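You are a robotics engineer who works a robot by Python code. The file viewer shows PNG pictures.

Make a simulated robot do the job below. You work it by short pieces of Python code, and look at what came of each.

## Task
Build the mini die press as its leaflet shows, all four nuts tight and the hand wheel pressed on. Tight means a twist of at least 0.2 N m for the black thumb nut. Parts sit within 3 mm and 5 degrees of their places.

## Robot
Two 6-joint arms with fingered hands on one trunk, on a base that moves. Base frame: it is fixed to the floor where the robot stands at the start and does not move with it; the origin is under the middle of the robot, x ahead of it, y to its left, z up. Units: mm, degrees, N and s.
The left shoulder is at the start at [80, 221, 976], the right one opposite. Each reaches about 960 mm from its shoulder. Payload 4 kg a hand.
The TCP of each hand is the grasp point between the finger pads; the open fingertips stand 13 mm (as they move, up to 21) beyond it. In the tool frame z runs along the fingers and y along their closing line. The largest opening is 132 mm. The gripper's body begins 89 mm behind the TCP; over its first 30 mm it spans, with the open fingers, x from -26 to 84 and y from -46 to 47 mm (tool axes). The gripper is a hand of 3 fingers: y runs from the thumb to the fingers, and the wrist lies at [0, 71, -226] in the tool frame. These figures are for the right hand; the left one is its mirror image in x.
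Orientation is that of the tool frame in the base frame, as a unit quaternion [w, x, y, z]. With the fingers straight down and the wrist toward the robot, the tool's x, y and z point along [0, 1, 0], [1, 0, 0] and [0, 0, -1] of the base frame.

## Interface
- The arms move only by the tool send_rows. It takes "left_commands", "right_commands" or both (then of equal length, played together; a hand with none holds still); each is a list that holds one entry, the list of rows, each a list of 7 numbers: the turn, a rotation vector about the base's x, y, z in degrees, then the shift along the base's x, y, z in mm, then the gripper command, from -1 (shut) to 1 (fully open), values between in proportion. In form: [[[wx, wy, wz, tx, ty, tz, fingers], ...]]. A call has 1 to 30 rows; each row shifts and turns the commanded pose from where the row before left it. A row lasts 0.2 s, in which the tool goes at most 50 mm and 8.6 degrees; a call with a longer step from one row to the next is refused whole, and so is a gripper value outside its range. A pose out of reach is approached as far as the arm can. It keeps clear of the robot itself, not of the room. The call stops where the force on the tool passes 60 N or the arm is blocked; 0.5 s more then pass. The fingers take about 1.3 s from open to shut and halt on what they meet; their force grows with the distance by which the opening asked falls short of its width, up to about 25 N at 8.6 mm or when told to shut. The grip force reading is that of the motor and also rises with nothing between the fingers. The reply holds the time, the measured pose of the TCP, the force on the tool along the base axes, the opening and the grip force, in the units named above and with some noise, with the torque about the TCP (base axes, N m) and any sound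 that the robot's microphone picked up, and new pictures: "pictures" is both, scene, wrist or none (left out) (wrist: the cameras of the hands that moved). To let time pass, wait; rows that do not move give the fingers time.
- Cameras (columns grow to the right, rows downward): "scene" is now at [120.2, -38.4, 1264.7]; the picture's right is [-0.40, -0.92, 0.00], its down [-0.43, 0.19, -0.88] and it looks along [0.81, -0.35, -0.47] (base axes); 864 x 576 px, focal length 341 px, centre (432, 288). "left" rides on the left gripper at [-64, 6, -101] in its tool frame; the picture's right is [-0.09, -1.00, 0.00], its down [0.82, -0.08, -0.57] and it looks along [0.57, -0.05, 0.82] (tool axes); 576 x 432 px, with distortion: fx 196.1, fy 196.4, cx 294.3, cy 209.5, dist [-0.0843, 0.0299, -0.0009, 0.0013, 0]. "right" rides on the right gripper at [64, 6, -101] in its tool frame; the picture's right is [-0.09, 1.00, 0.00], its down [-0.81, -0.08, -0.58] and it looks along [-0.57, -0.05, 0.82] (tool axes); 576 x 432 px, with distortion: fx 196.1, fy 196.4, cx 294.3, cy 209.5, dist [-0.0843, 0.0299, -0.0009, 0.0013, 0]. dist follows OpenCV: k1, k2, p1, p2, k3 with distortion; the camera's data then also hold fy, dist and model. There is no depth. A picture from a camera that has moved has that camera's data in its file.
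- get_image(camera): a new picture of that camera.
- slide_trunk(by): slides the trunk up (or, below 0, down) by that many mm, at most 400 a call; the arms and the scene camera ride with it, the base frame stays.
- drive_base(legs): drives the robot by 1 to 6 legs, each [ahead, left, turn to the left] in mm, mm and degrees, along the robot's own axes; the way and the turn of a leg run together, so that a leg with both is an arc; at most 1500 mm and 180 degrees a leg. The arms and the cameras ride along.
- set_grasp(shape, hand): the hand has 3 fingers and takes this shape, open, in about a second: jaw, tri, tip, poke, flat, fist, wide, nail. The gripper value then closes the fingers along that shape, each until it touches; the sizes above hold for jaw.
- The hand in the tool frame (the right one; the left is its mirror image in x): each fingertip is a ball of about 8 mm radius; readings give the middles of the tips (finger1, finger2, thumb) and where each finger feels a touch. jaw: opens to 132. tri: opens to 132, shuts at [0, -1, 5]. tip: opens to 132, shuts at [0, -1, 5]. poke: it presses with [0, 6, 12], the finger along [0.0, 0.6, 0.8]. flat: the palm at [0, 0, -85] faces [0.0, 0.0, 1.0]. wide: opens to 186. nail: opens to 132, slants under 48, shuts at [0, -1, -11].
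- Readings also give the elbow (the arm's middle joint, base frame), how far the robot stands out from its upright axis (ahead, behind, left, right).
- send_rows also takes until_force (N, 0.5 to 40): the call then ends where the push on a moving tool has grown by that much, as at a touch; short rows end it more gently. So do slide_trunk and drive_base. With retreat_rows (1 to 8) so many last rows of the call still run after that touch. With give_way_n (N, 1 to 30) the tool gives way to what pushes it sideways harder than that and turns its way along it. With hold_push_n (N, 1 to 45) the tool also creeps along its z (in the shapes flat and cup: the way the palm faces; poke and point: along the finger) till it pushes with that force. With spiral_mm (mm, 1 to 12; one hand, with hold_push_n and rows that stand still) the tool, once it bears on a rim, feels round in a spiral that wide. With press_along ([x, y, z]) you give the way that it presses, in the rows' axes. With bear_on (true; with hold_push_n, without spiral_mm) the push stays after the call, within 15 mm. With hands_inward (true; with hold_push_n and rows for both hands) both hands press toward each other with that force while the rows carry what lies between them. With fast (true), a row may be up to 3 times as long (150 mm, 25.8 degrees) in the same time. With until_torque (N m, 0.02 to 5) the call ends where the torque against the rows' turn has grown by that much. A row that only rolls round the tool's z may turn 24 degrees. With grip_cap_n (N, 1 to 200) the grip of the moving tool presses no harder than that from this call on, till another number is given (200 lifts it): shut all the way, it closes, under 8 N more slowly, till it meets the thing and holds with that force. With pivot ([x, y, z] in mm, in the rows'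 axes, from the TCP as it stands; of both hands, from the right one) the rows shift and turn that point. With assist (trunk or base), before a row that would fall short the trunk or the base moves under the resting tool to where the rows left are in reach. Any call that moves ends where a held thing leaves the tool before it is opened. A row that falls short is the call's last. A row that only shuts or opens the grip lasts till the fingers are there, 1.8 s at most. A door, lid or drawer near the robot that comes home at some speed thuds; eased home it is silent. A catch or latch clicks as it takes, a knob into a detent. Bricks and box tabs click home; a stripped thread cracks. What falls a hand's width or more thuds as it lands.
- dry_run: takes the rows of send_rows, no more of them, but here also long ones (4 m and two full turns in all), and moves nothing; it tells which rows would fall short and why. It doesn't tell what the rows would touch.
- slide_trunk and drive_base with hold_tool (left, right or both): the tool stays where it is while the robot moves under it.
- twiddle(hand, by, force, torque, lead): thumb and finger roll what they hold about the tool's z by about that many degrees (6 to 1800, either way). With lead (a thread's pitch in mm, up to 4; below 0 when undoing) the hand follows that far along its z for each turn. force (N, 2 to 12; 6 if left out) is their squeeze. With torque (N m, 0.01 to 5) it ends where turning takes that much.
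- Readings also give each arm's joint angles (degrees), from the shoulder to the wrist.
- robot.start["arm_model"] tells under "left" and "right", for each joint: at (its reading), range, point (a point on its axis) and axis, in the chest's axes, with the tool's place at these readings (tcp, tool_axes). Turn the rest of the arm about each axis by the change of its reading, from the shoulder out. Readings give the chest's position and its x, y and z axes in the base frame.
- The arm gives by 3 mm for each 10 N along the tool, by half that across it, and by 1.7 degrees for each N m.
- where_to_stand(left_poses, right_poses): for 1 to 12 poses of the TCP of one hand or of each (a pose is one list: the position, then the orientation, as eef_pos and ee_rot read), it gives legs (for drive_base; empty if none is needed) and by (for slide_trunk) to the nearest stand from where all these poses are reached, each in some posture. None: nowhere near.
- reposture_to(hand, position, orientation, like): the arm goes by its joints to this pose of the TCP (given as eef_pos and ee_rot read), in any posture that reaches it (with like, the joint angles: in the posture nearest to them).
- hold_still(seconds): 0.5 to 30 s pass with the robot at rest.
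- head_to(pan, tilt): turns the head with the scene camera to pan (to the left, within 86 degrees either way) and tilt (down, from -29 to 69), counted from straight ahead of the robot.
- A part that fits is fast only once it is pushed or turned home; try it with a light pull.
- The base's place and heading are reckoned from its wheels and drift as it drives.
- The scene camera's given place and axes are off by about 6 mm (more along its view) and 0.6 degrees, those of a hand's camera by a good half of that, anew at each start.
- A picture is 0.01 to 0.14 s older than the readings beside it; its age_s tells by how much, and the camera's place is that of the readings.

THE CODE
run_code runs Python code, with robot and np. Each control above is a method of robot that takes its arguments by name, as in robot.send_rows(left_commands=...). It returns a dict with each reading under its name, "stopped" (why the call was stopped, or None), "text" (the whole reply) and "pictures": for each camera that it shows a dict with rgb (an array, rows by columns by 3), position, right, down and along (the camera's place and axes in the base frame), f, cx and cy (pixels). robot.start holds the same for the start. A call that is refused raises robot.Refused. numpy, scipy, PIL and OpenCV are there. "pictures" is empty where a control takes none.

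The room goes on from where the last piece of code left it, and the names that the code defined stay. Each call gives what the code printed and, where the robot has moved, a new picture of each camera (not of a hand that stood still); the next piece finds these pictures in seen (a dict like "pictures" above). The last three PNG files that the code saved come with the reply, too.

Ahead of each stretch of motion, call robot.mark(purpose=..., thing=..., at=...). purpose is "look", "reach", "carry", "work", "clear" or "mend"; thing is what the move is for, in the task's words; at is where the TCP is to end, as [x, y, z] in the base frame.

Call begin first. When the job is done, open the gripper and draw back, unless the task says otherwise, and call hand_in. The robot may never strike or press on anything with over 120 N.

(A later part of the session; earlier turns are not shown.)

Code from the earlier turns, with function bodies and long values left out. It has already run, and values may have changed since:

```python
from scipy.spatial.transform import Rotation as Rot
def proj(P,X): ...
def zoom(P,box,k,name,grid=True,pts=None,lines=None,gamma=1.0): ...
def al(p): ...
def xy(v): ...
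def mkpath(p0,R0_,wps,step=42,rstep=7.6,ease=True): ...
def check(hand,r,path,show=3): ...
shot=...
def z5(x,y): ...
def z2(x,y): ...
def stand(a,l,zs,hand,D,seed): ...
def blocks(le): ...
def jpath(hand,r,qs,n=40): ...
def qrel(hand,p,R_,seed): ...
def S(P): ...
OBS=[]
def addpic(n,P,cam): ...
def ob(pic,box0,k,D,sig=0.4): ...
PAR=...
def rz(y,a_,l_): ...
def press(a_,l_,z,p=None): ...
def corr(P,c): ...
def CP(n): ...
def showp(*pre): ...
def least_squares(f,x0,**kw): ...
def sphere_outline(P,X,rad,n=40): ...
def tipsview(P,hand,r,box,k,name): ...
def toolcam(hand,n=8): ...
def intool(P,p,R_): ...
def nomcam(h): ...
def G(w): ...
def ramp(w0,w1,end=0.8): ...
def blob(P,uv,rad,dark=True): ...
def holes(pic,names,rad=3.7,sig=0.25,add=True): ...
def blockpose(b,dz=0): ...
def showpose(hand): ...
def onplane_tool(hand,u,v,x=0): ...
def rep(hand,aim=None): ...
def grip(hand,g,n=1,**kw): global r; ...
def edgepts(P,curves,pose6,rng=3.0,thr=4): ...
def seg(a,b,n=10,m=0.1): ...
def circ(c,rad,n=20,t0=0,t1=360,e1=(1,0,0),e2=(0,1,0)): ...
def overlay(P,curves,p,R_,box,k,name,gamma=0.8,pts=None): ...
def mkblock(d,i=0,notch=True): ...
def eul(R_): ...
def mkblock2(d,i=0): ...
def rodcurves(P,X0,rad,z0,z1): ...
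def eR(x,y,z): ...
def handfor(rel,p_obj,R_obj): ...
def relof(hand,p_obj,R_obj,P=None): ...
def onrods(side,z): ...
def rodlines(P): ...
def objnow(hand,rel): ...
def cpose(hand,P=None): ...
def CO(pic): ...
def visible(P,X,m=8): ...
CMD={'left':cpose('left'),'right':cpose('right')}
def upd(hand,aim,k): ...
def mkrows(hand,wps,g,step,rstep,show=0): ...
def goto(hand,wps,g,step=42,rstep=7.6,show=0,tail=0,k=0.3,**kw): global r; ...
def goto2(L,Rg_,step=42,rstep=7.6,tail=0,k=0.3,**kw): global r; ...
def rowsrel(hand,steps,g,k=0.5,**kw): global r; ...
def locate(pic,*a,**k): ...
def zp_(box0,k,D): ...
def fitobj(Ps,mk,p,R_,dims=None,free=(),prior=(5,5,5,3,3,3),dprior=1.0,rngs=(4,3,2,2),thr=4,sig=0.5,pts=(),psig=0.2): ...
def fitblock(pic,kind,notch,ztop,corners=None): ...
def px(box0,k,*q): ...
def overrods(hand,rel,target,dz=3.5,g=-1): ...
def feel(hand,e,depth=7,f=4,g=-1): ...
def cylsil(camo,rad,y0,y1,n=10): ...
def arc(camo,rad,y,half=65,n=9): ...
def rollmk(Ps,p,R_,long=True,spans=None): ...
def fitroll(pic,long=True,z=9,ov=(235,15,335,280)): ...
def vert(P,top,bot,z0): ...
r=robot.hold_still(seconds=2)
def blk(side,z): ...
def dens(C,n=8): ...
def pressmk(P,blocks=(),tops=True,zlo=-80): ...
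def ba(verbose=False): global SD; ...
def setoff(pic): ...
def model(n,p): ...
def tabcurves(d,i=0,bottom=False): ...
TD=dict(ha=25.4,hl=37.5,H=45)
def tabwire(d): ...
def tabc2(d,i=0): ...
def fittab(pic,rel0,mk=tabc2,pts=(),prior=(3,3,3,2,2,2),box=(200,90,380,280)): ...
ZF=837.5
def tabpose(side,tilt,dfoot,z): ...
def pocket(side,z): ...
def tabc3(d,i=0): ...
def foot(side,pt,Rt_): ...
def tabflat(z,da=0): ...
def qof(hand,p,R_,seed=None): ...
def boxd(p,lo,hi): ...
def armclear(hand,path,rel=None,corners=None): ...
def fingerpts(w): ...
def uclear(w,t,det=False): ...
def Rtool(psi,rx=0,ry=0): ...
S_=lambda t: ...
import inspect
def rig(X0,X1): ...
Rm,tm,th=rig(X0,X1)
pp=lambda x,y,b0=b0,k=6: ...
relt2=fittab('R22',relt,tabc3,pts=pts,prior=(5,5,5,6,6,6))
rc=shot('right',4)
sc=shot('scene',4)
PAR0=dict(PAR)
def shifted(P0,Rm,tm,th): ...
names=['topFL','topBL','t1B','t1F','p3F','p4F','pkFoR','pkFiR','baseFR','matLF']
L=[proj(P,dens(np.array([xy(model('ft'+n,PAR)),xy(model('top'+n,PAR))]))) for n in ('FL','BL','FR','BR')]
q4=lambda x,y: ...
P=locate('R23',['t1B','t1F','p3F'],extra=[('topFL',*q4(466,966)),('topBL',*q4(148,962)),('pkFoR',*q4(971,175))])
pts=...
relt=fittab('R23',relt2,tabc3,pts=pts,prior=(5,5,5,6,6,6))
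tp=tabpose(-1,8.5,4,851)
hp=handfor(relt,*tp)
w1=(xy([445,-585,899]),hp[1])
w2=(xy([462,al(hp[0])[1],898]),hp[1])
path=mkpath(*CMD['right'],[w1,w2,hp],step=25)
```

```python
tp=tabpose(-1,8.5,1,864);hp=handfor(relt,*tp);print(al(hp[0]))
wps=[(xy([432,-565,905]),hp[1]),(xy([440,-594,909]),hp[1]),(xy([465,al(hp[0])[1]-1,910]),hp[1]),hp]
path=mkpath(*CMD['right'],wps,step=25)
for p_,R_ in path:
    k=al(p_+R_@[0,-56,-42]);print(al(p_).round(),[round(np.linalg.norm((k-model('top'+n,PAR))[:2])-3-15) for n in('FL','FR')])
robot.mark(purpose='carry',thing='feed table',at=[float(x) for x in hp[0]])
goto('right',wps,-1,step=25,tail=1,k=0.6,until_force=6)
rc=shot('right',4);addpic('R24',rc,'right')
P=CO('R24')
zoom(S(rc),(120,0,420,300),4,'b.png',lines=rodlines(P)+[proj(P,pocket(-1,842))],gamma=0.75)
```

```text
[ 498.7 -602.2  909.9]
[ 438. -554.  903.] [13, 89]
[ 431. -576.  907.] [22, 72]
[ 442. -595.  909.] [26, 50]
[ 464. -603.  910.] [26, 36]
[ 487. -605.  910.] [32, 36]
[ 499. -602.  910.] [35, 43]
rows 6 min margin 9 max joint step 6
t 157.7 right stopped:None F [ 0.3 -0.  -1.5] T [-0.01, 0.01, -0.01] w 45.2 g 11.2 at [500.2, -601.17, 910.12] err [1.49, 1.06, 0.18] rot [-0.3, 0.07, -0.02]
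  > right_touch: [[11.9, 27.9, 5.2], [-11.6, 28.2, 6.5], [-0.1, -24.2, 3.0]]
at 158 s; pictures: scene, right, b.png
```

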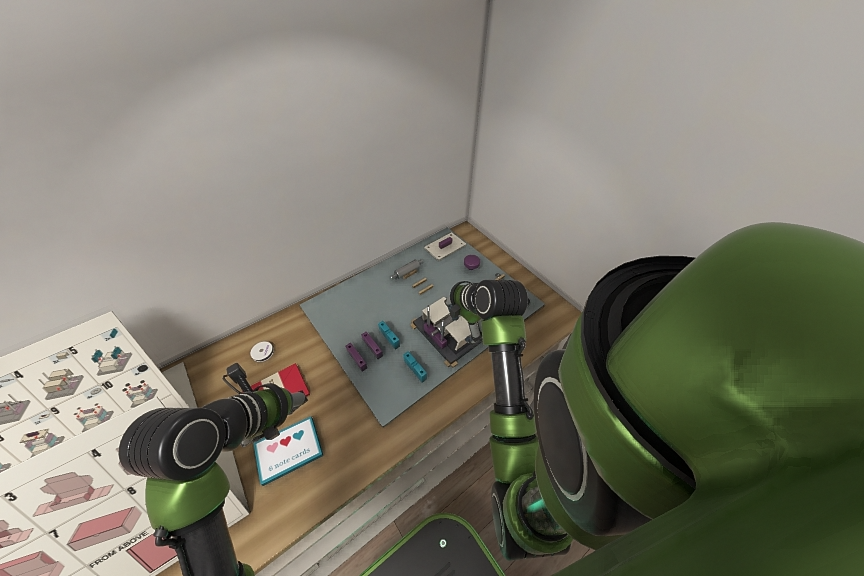

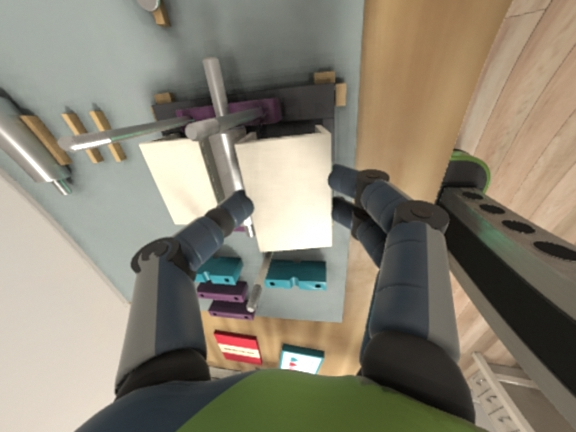

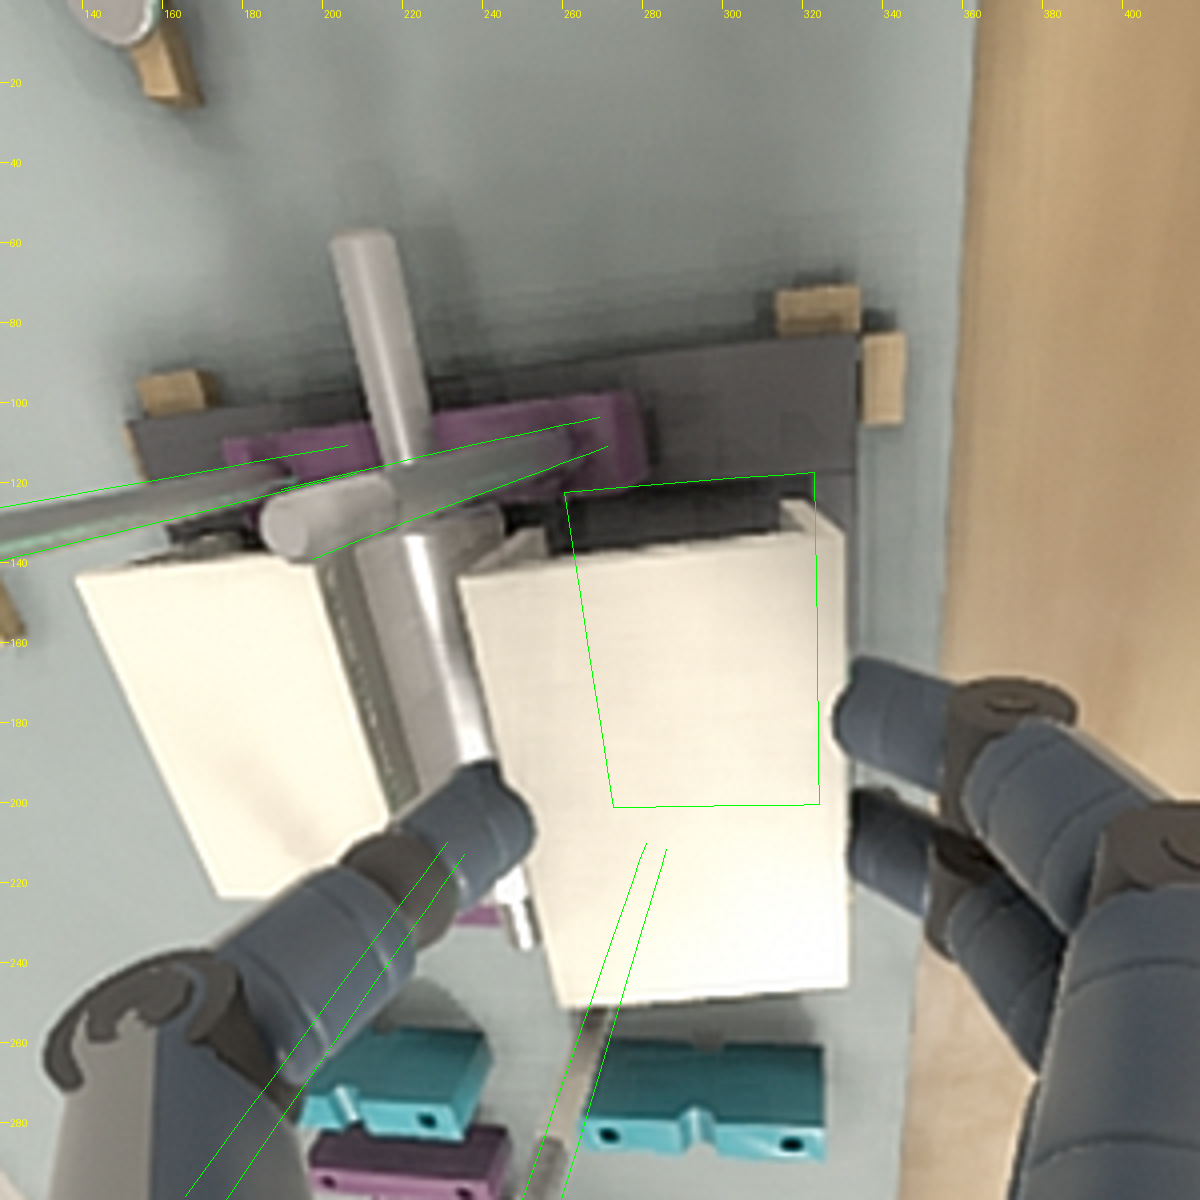

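```python
q4=lambda x,y,b=(120,0):np.array((b[0]+x/4-.5,b[1]+y/4-.5))
P=locate('R24',['t1B','t1F','t2F'],extra=[('topFR',*q4(284,529)),('baseFR',*q4(857,334))])
pts=[(0,lambda d:(d['ha'],-d['hl'],0),q4(459,577)),(0,lambda d:(d['ha'],d['hl'],0),q4(558,1008)),(0,lambda d:(-d['ha'],d['hl'],0),q4(848,986)),(0,lambda d:(-d['ha'],-d['hl'],0),q4(844,540)),
(0,lambda d:(d['ha'],-d['hl'],-d['H']),q4(517,532)),(0,lambda d:(-d['ha'],-d['hl'],-d['H']),q4(802,500))]
relt=fittab('R24',relt,tabc3,pts=pts,prior=(5,5,5,6,6,6))
P=CO('R24')
zoom(S(rc),(170,60,350,200),7,'b.png',lines=rodlines(P)+[proj(P,pocket(-1,842))],gamma=0.6)
pt_,Rt_=objnow('right',relt);print(foot(-1,pt_,Rt_),press(-PAR['po'],0,0))
```

```text
locate R24 d [-0.42, -0.12, -0.71] OFF [0.13, 0.95, -1.88] res [-0.4, 0.0, -0.1, 0.4, -0.7, 0.1, 0.7, 0.0, -0.4, -0.7]
fit n=51 med 0.17px dx [-0.06, 0.08, -0.94, 1.4, 0.6, 0.58] sd [0.07, 0.1, 0.14, 0.2, 0.23, 0.12] {} [[-0.0, 0.1], [0.7, 0.3], [-0.3, 0.1], [0.1, -0.8], [1.4, -0.8], [-0.2, -0.2]]
table [ 498.2 -602.   910.4] [1.01, -7.82, 2.63] in tool [ 0.7  1.5 -1.2]
  obj [498.16, -601.99, 910.43] [1.01, -7.82, 2.63]
[ 479.  -602.1  862.8] [ 477.5 -603.7    0. ]
at 158 s; pictures: a.png, b.png
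```

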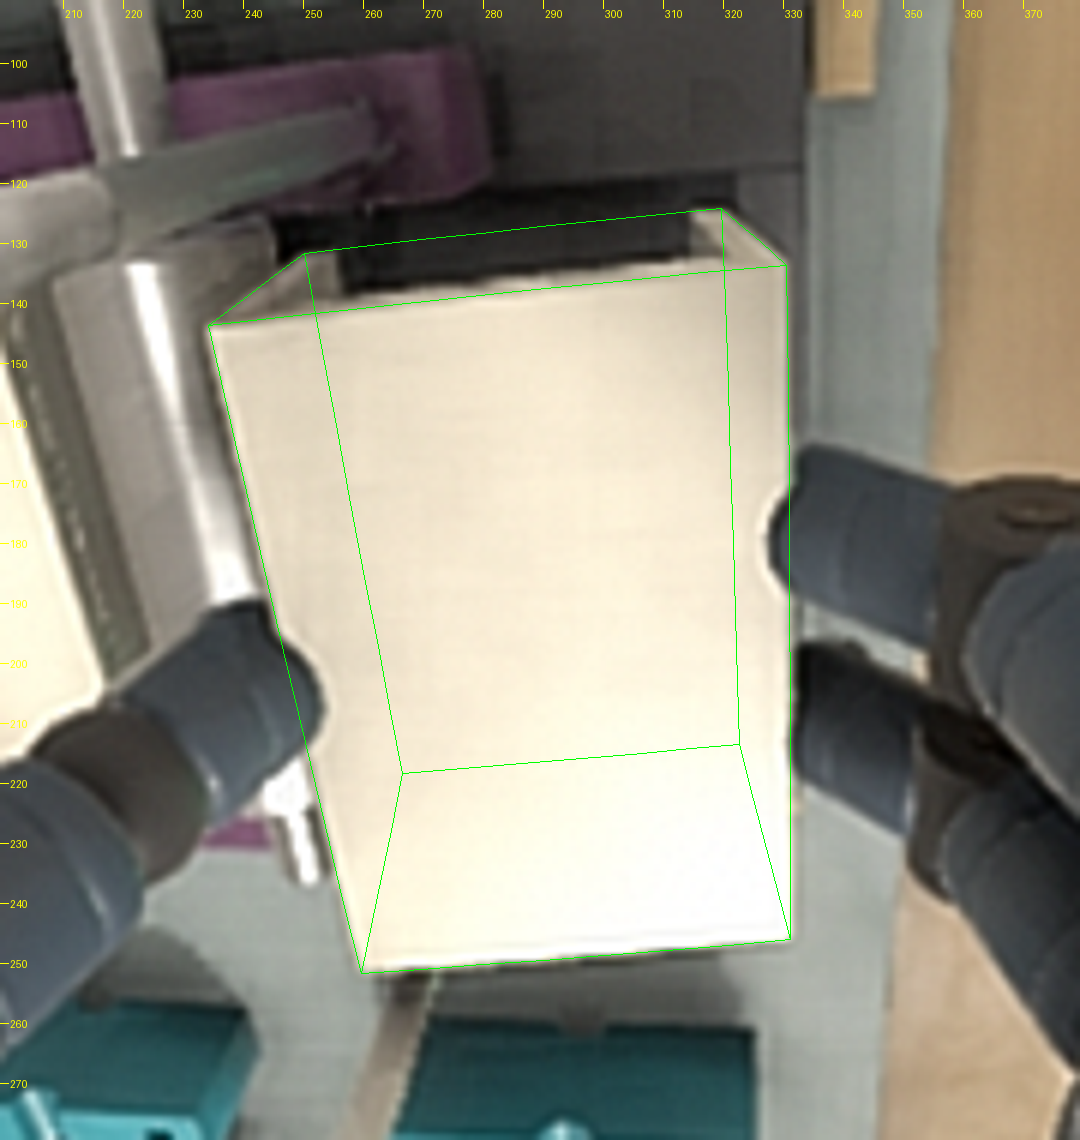

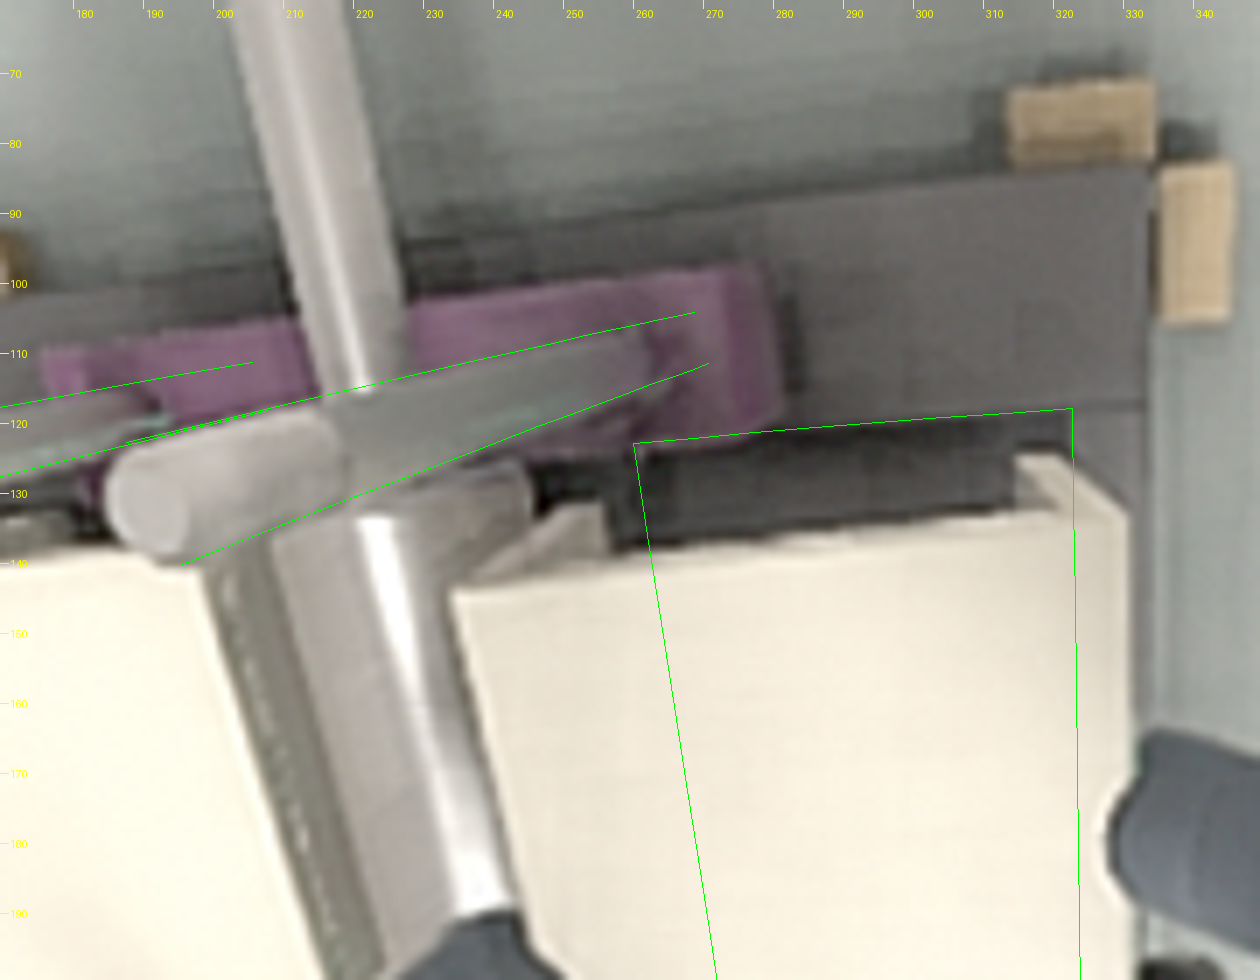

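```python
tp=tabpose(-1,8.5,2.0,844.5);hp=handfor(relt,*tp);mid=handfor(relt,*tabpose(-1,8.5,1.5,857))
robot.mark(purpose='carry',thing='feed table',at=[float(x) for x in handfor(relt,*tabpose(-1,8.5,0,837.5))[0]])
goto('right',[mid,hp],-1,step=8,tail=1,k=0.6,until_force=3)
rc=shot('right',4);addpic('R25',rc,'right');P=CO('R25')
pt_,Rt_=objnow('right',relt);print(foot(-1,pt_,Rt_),press(-PAR['po'],0,0))
zoom(S(rc),(170,60,350,200),7,'b.png',lines=rodlines(P)+[proj(P,pocket(-1,842))]+[proj(P,C@Rt_.T+pt_) for C in tabwire(TD)],gamma=0.6)
```

```text
t 159.0 right stopped:None F [ 1.  -0.3  0.2] T [-0.0, -0.01, -0.03] w 45.2 g 12.8 at [498.54, -603.69, 889.89] err [-1.11, -1.36, -1.5] rot [-0.08, 0.09, 0.15]
  > right_touch: [[11.9, 28.2, 5.4], [-11.6, 27.7, 6.3], [0.4, -24.2, 2.0]]
  obj [496.89, -604.35, 890.9] [-0.08, -8.41, 2.18]
[ 478.3 -605.1  843. ] [ 477.5 -603.7    0. ]
at 159 s; pictures: scene, right, b.png
```

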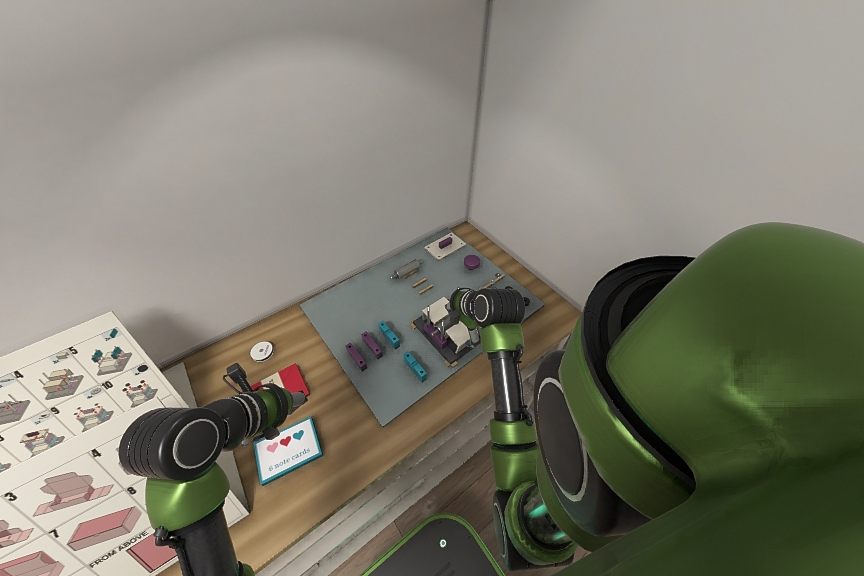

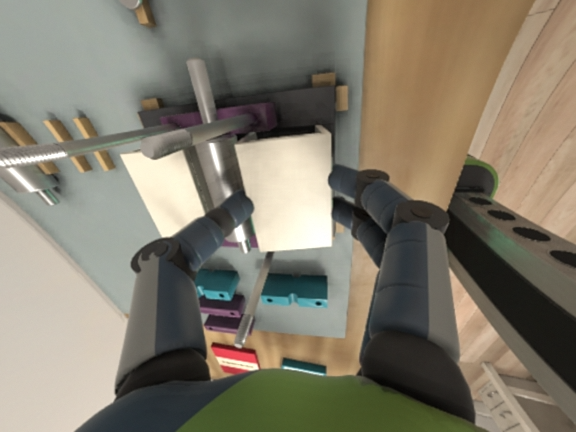

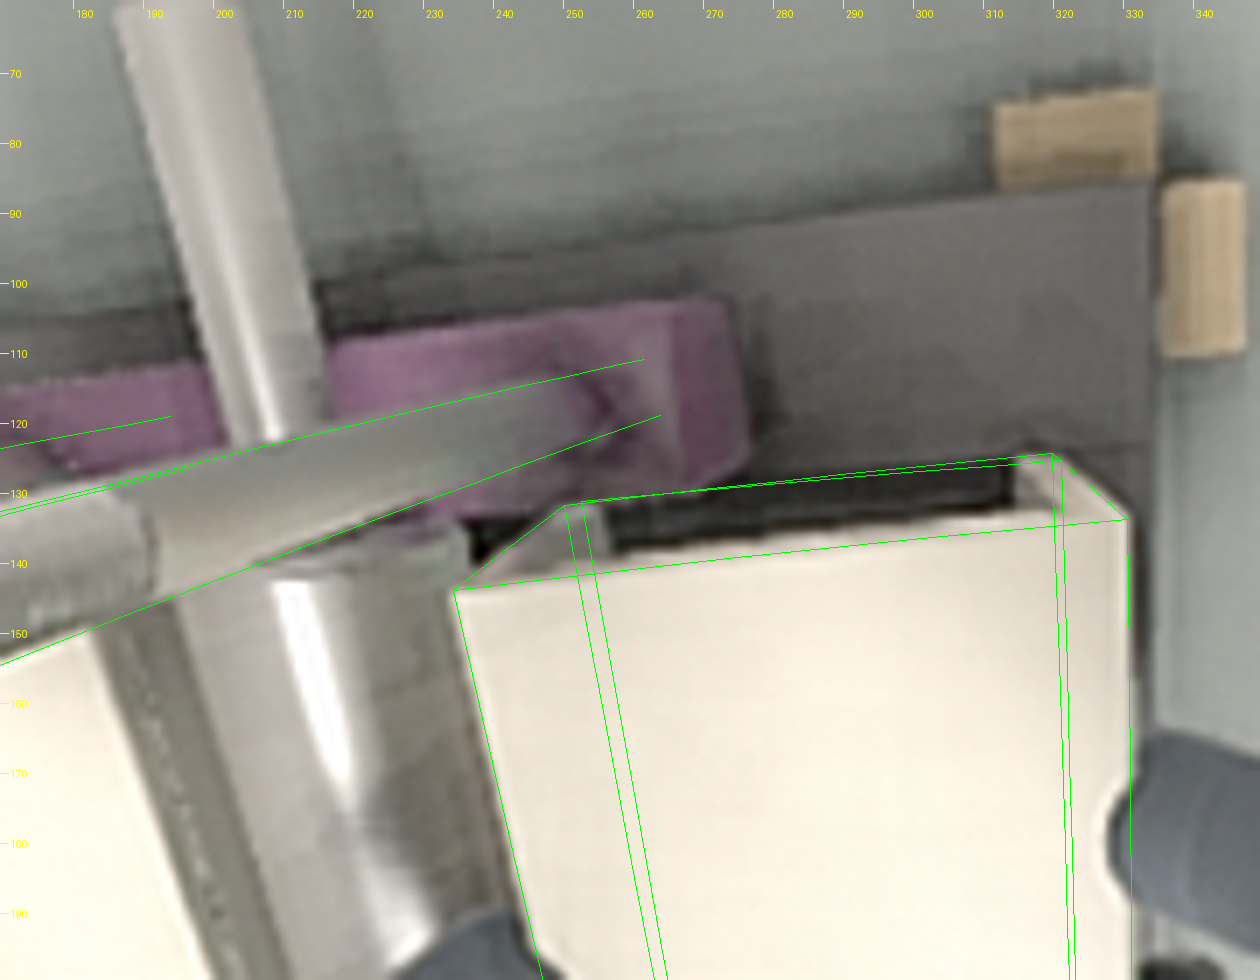

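```python
rowsrel('right',[(1.3,1.2,-0.2),(0.2,0,-1.3),(0,0,-2),(0,0,-2),(0,0,-1.5),(0,0,-1.5),(0,0,-1)],-1,until_force=2.5)
rc=shot('right',4);addpic('R26',rc,'right');P=CO('R26')
pt_,Rt_=objnow('right',relt);print(foot(-1,pt_,Rt_),press(-PAR['po'],0,0))
zoom(S(rc),(170,60,350,200),7,'b.png',lines=[proj(P,pocket(-1,842))],gamma=0.6)
```

```text
t 160.9 right stopped:stopped in row 7 (right hand): the force on the tool changed by as much as was asked; the commanded pose now lies on the row's line, as far along as the tool got F [ 0.4  0.2 -0.5] T [0.01, -0.0, -0.05] w 45.4 g 11.4 at [499.54, -603.4, 884.54] err [-0.95, -1.46, 3.55] rot [-0.04, 0.15, -0.06]
  > right_touch: [[11.8, 28.3, 4.5], [-12.2, 27.9, 6.5], [-0.1, -23.5, 3.3]]
  > stopped in row 7 (right hand): the force on the tool changed by as much as was asked; the commanded pose now lies on the row's line, as far along as the tool got
  obj [497.89, -604.06, 885.56] [-0.09, -8.3, 2.07]
[ 479.2 -604.8  837.7] [ 477.5 -603.7    0. ]
at 161 s; pictures: scene, right, b.png
```

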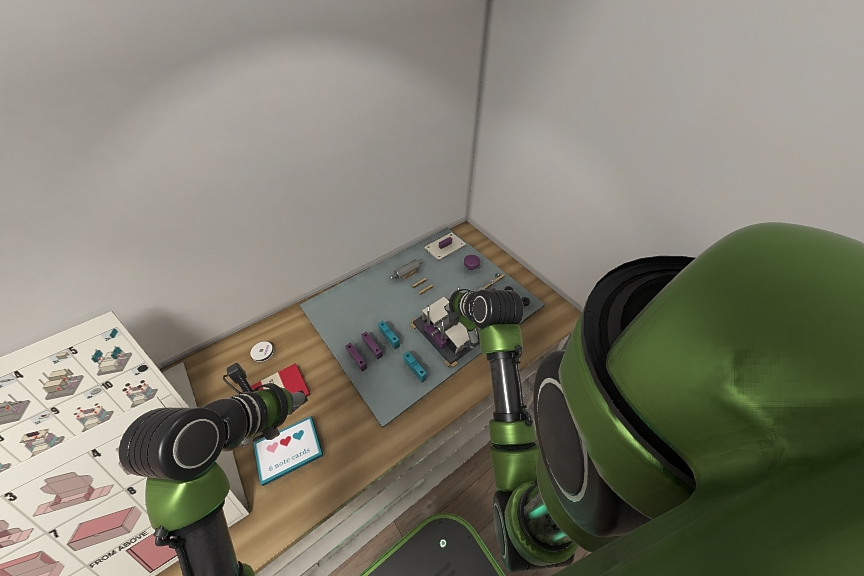

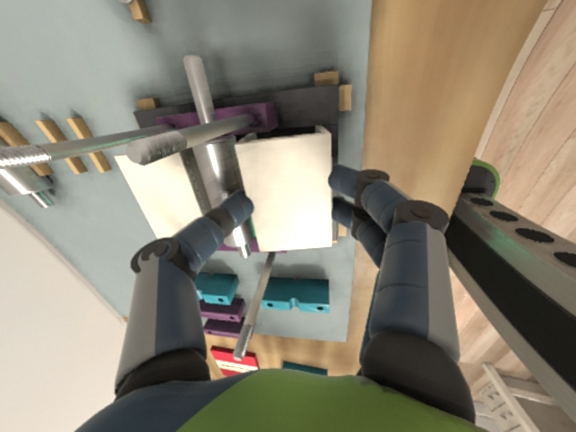

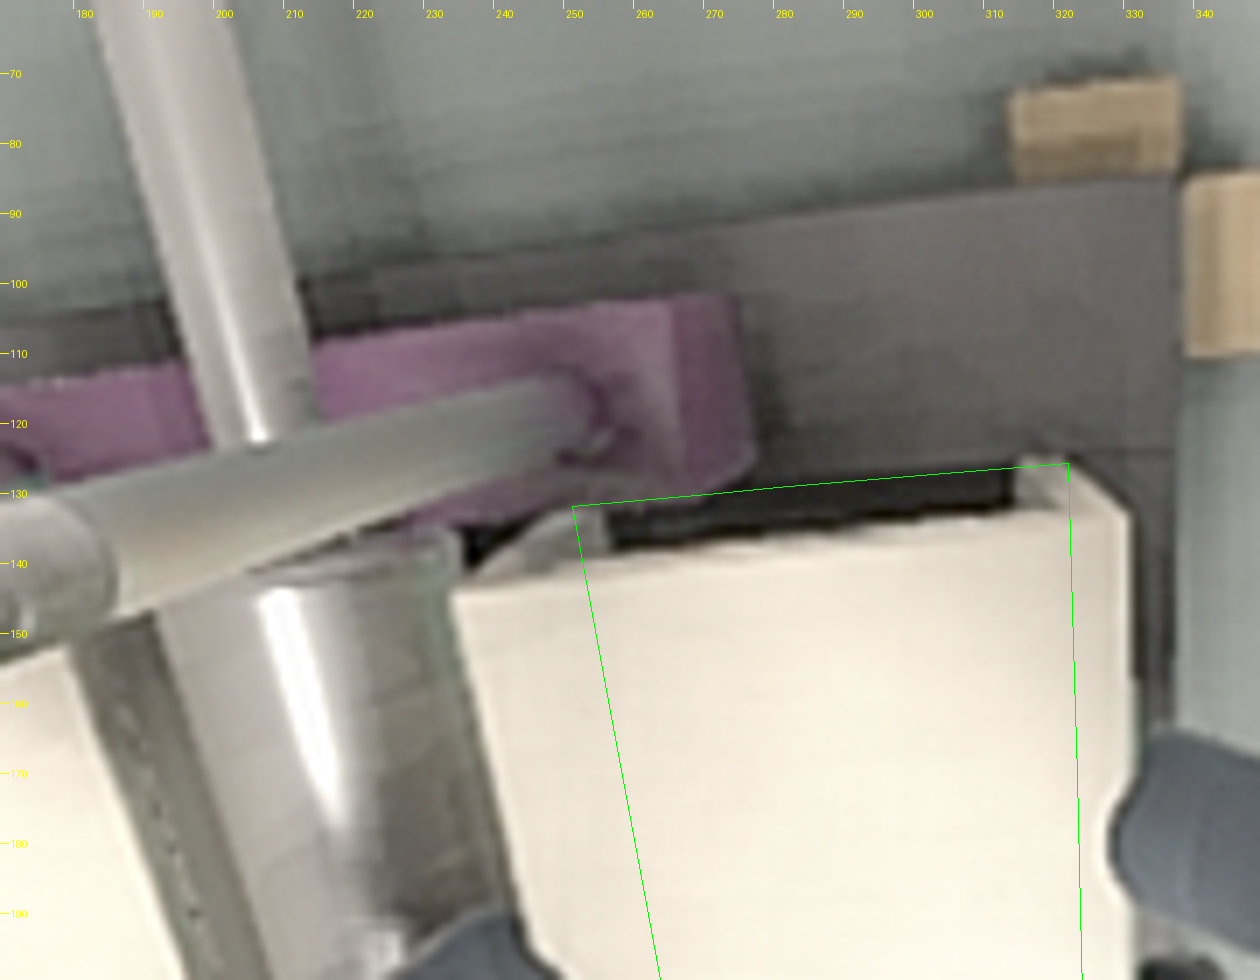

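```python
rowsrel('right',[(-1,0,0)]*5,-1,until_force=1.8)
pt_,Rt_=objnow('right',relt);print(foot(-1,pt_,Rt_),press(-PAR['po'],0,0))
fo=foot(-1,pt_,Rt_)
if abs(fo[0]-press(-PAR['po'],0,0)[0])<2 and fo[2]<839.5:
    robot.mark(purpose='clear',thing='feed table',at=[float(x) for x in cpose('right')[0]+[0,0,25]])
    grip('right',G(55))
    rc=shot('right',4);addpic('R27',rc,'right');P=CO('R27')
    tq=tabpose(-1,0,0.7,ZF)
    zoom(S(rc),(170,60,380,280),5,'b.png',lines=[proj(P,C@tq[1].T+tq[0]) for C in tabwire(TD)],gamma=0.7)
```

```text
t 162.3 right stopped:stopped in row 5 (right hand): the force on the tool changed by as much as was asked; the commanded pose now lies on the row's line, as far along as the tool got F [ 0.9 -1.1 -0.5] T [-0.01, -0.05, -0.02] w 45.6 g 12.6 at [499.07, -602.43, 884.48] err [4.53, 0.97, -0.06] rot [0.1, -0.13, 0.04]
  > right_touch: [[11.8, 27.9, 5.1], [-12.0, 28.0, 6.2], [0.3, -23.7, 3.0]]
  > stopped in row 5 (right hand): the force on the tool changed by as much as was asked; the commanded pose now lies on the row's line, as far along as the tool got
  obj [497.42, -603.09, 885.49] [0.01, -8.43, 2.09]
[ 478.9 -603.8  837.6] [ 477.5 -603.7    0. ]
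t 163.3 right stopped:None F [ 0.5  0.  -0.1] T [-0.03, -0.01, 0.01] w 53.0 g 0.0 at [499.44, -603.12, 883.66]
  tips [[11.5, 35.9, 5.1], [-11.5, 36.1, 6.6], [0.1, -33.9, 3.2]]
at 163 s; pictures: scene, right, b.png
```

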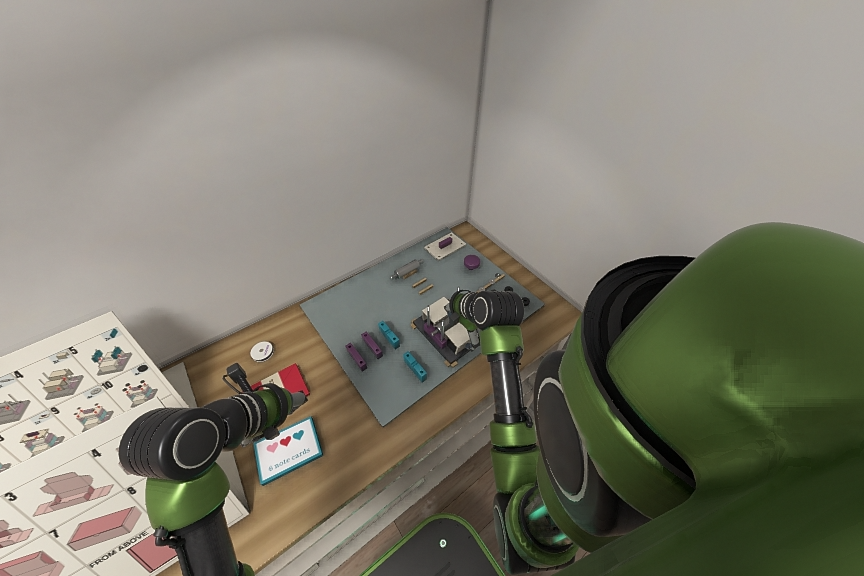

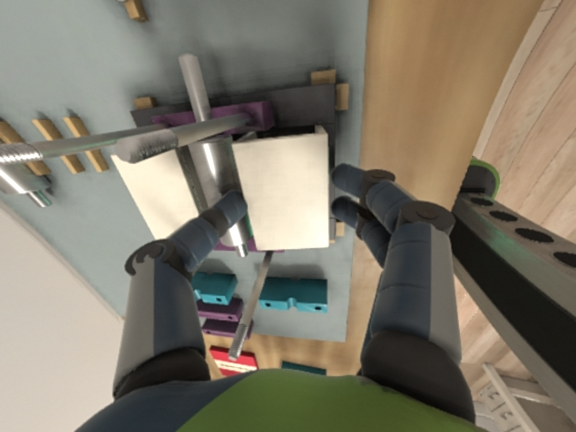

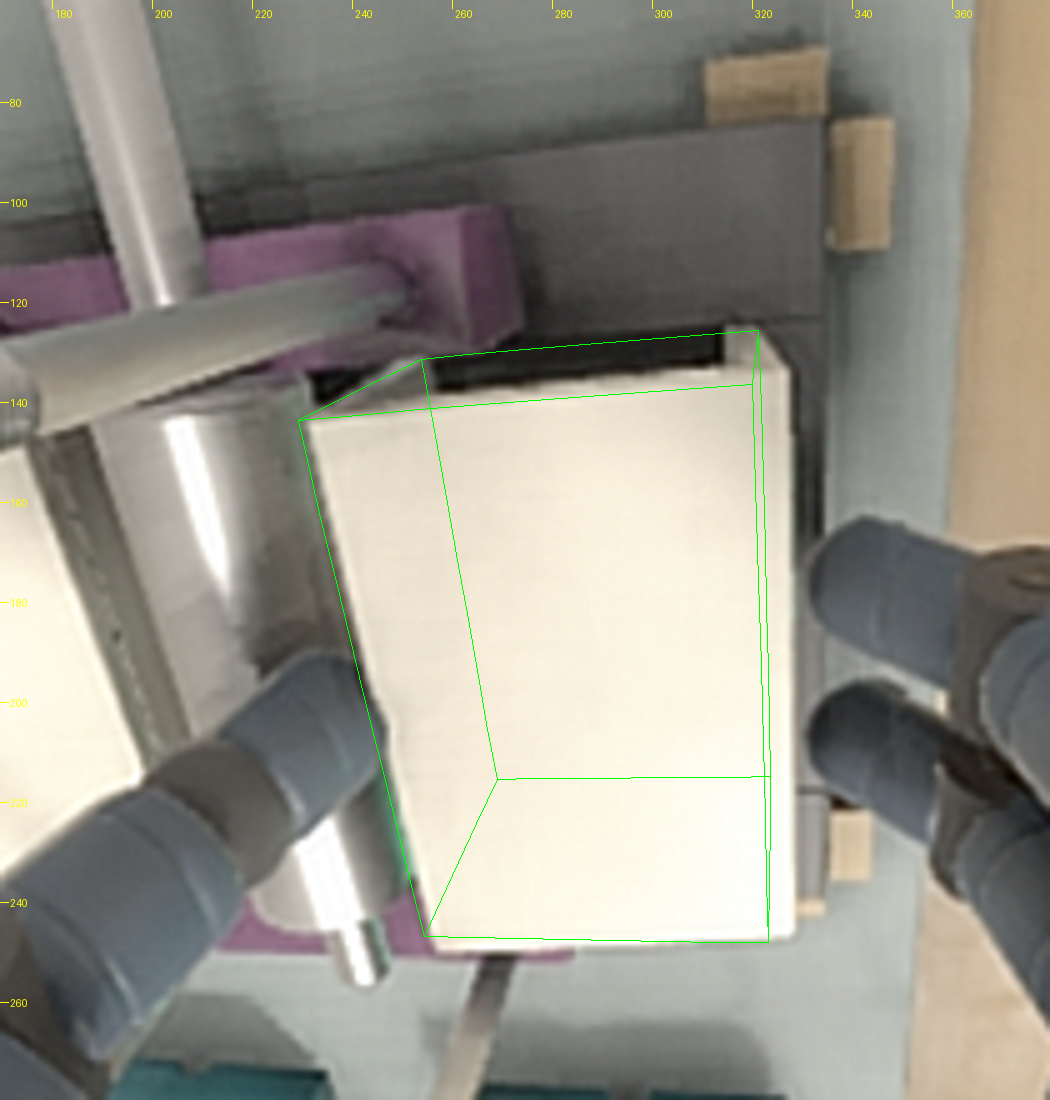

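```python
p0_,R0_=CMD['right']
robot.mark(purpose='clear',thing='feed table',at=[float(x) for x in p0_+[0,0,96]])
rowsrel('right',[(0.5,0,2),(0.5,0,3),(0.5,0,4),(0,0,6),(0,0,10),(0,0,18),(0,0,24),(0,0,20),(0,0,9)],[G(58),G(61),G(63),G(64),G(64),G(64),G(60),G(50),G(40)])
rc=shot('right',4);addpic('R28',rc,'right');P=CO('R28')
tq=tabpose(-1,0,0.7,ZF);tq2=tabpose(1,0,0.7,ZF)
zoom(S(rc),(130,30,380,280),5,'b.png',lines=[proj(P,C@t_[1].T+t_[0]) for t_ in (tq,tq2) for C in tabwire(TD)[:1]],gamma=0.8)
sc=shot('scene',4);addpic('P12',sc,'scene');zoom(S(sc),(390,260,530,380),8,'a.png')
```

```text
t 165.7 right stopped:None F [0.3 0.6 0.7] T [-0.03, -0.04, 0.01] w 41.8 g 2.1 at [498.37, -602.73, 980.81] err [-2.2, -0.3, 0.33] rot [-0.08, -0.02, 0.14]
at 166 s; pictures: scene, right, b.png, a.png
```

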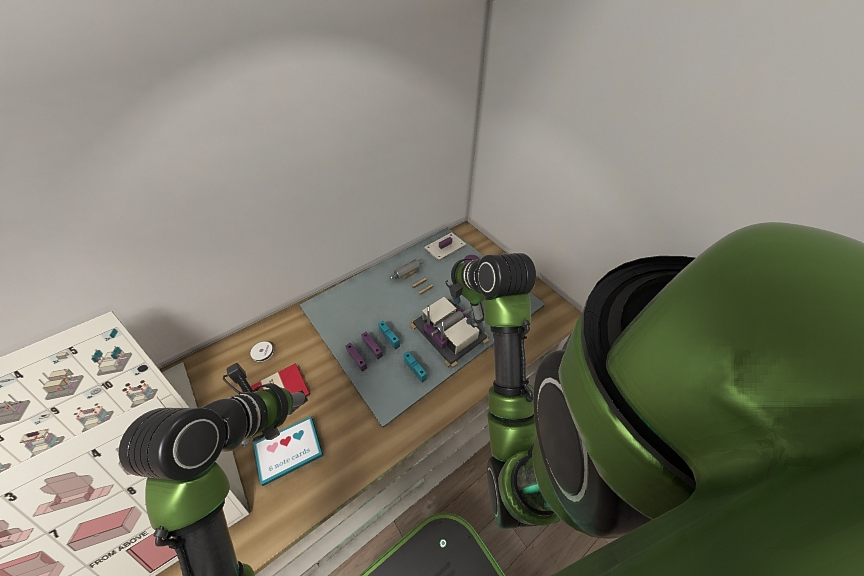

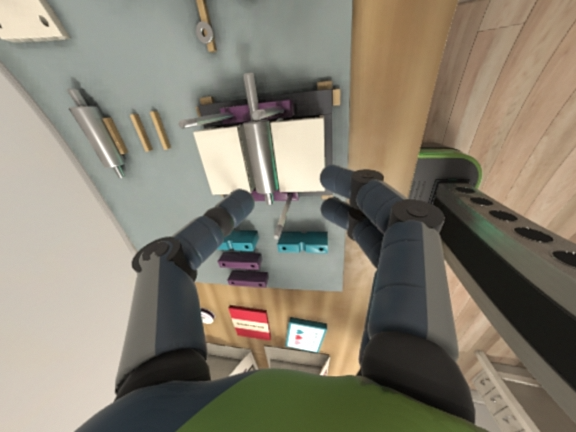

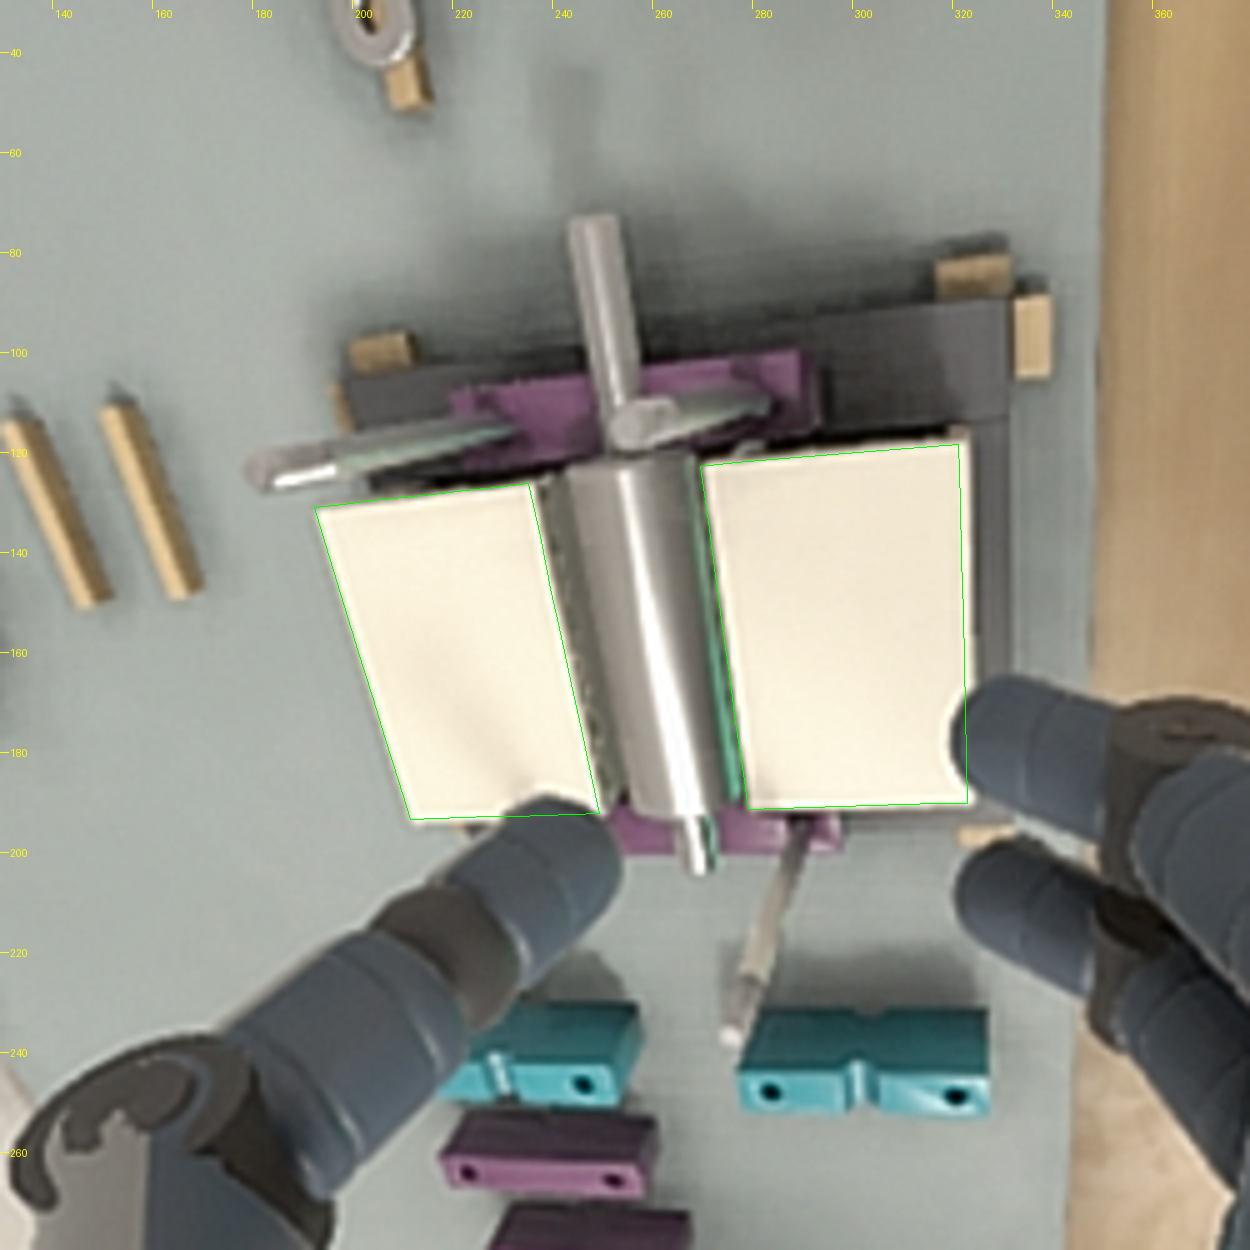

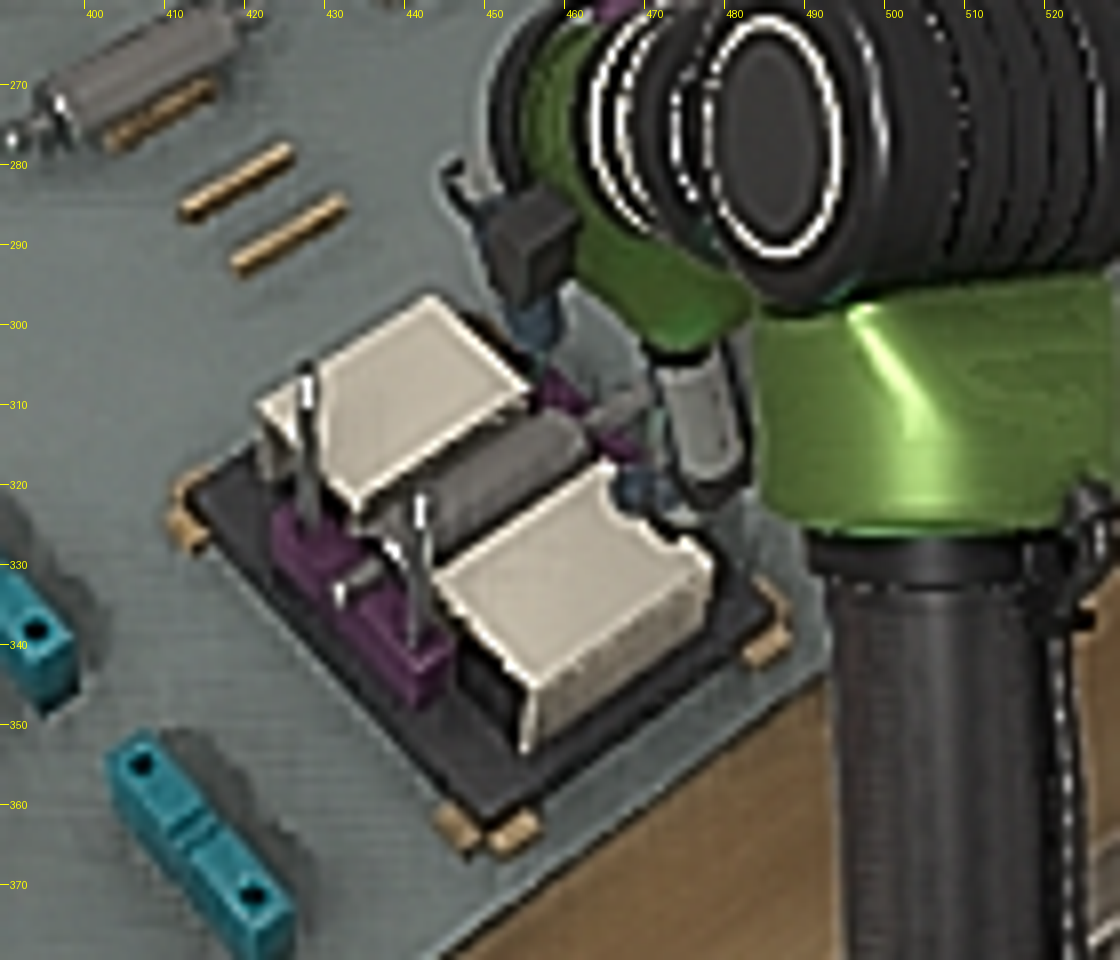

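```python
q5=lambda x,y,b=(130,30):np.array((b[0]+x/5-.5,b[1]+y/5-.5))
P=locate('R28',['t1B','t1F','t2F','p4F','p4B'],extra=[('topFR',*q5(630,430)),('baseFR',*q5(1008,297)),('topFL',*q5(730,1042))])
zoom(S(rc),(255,100,345,210),11,'b.png',gamma=1.0)
zoom(S(rc),(180,100,270,210),11,'a.png',gamma=1.0)
```

```text
locate R28 d [1.5, 0.06, -0.83] OFF [1.62, 1.01, -2.71] res [-0.3, 0.2, -0.2, 0.3, -0.3, -0.0, -0.4, -0.0, -0.5, 0.1, 0.7, -0.1, -0.2, 0.5, 1.0, -0.8]
at 166 s; pictures: b.png, a.png
```

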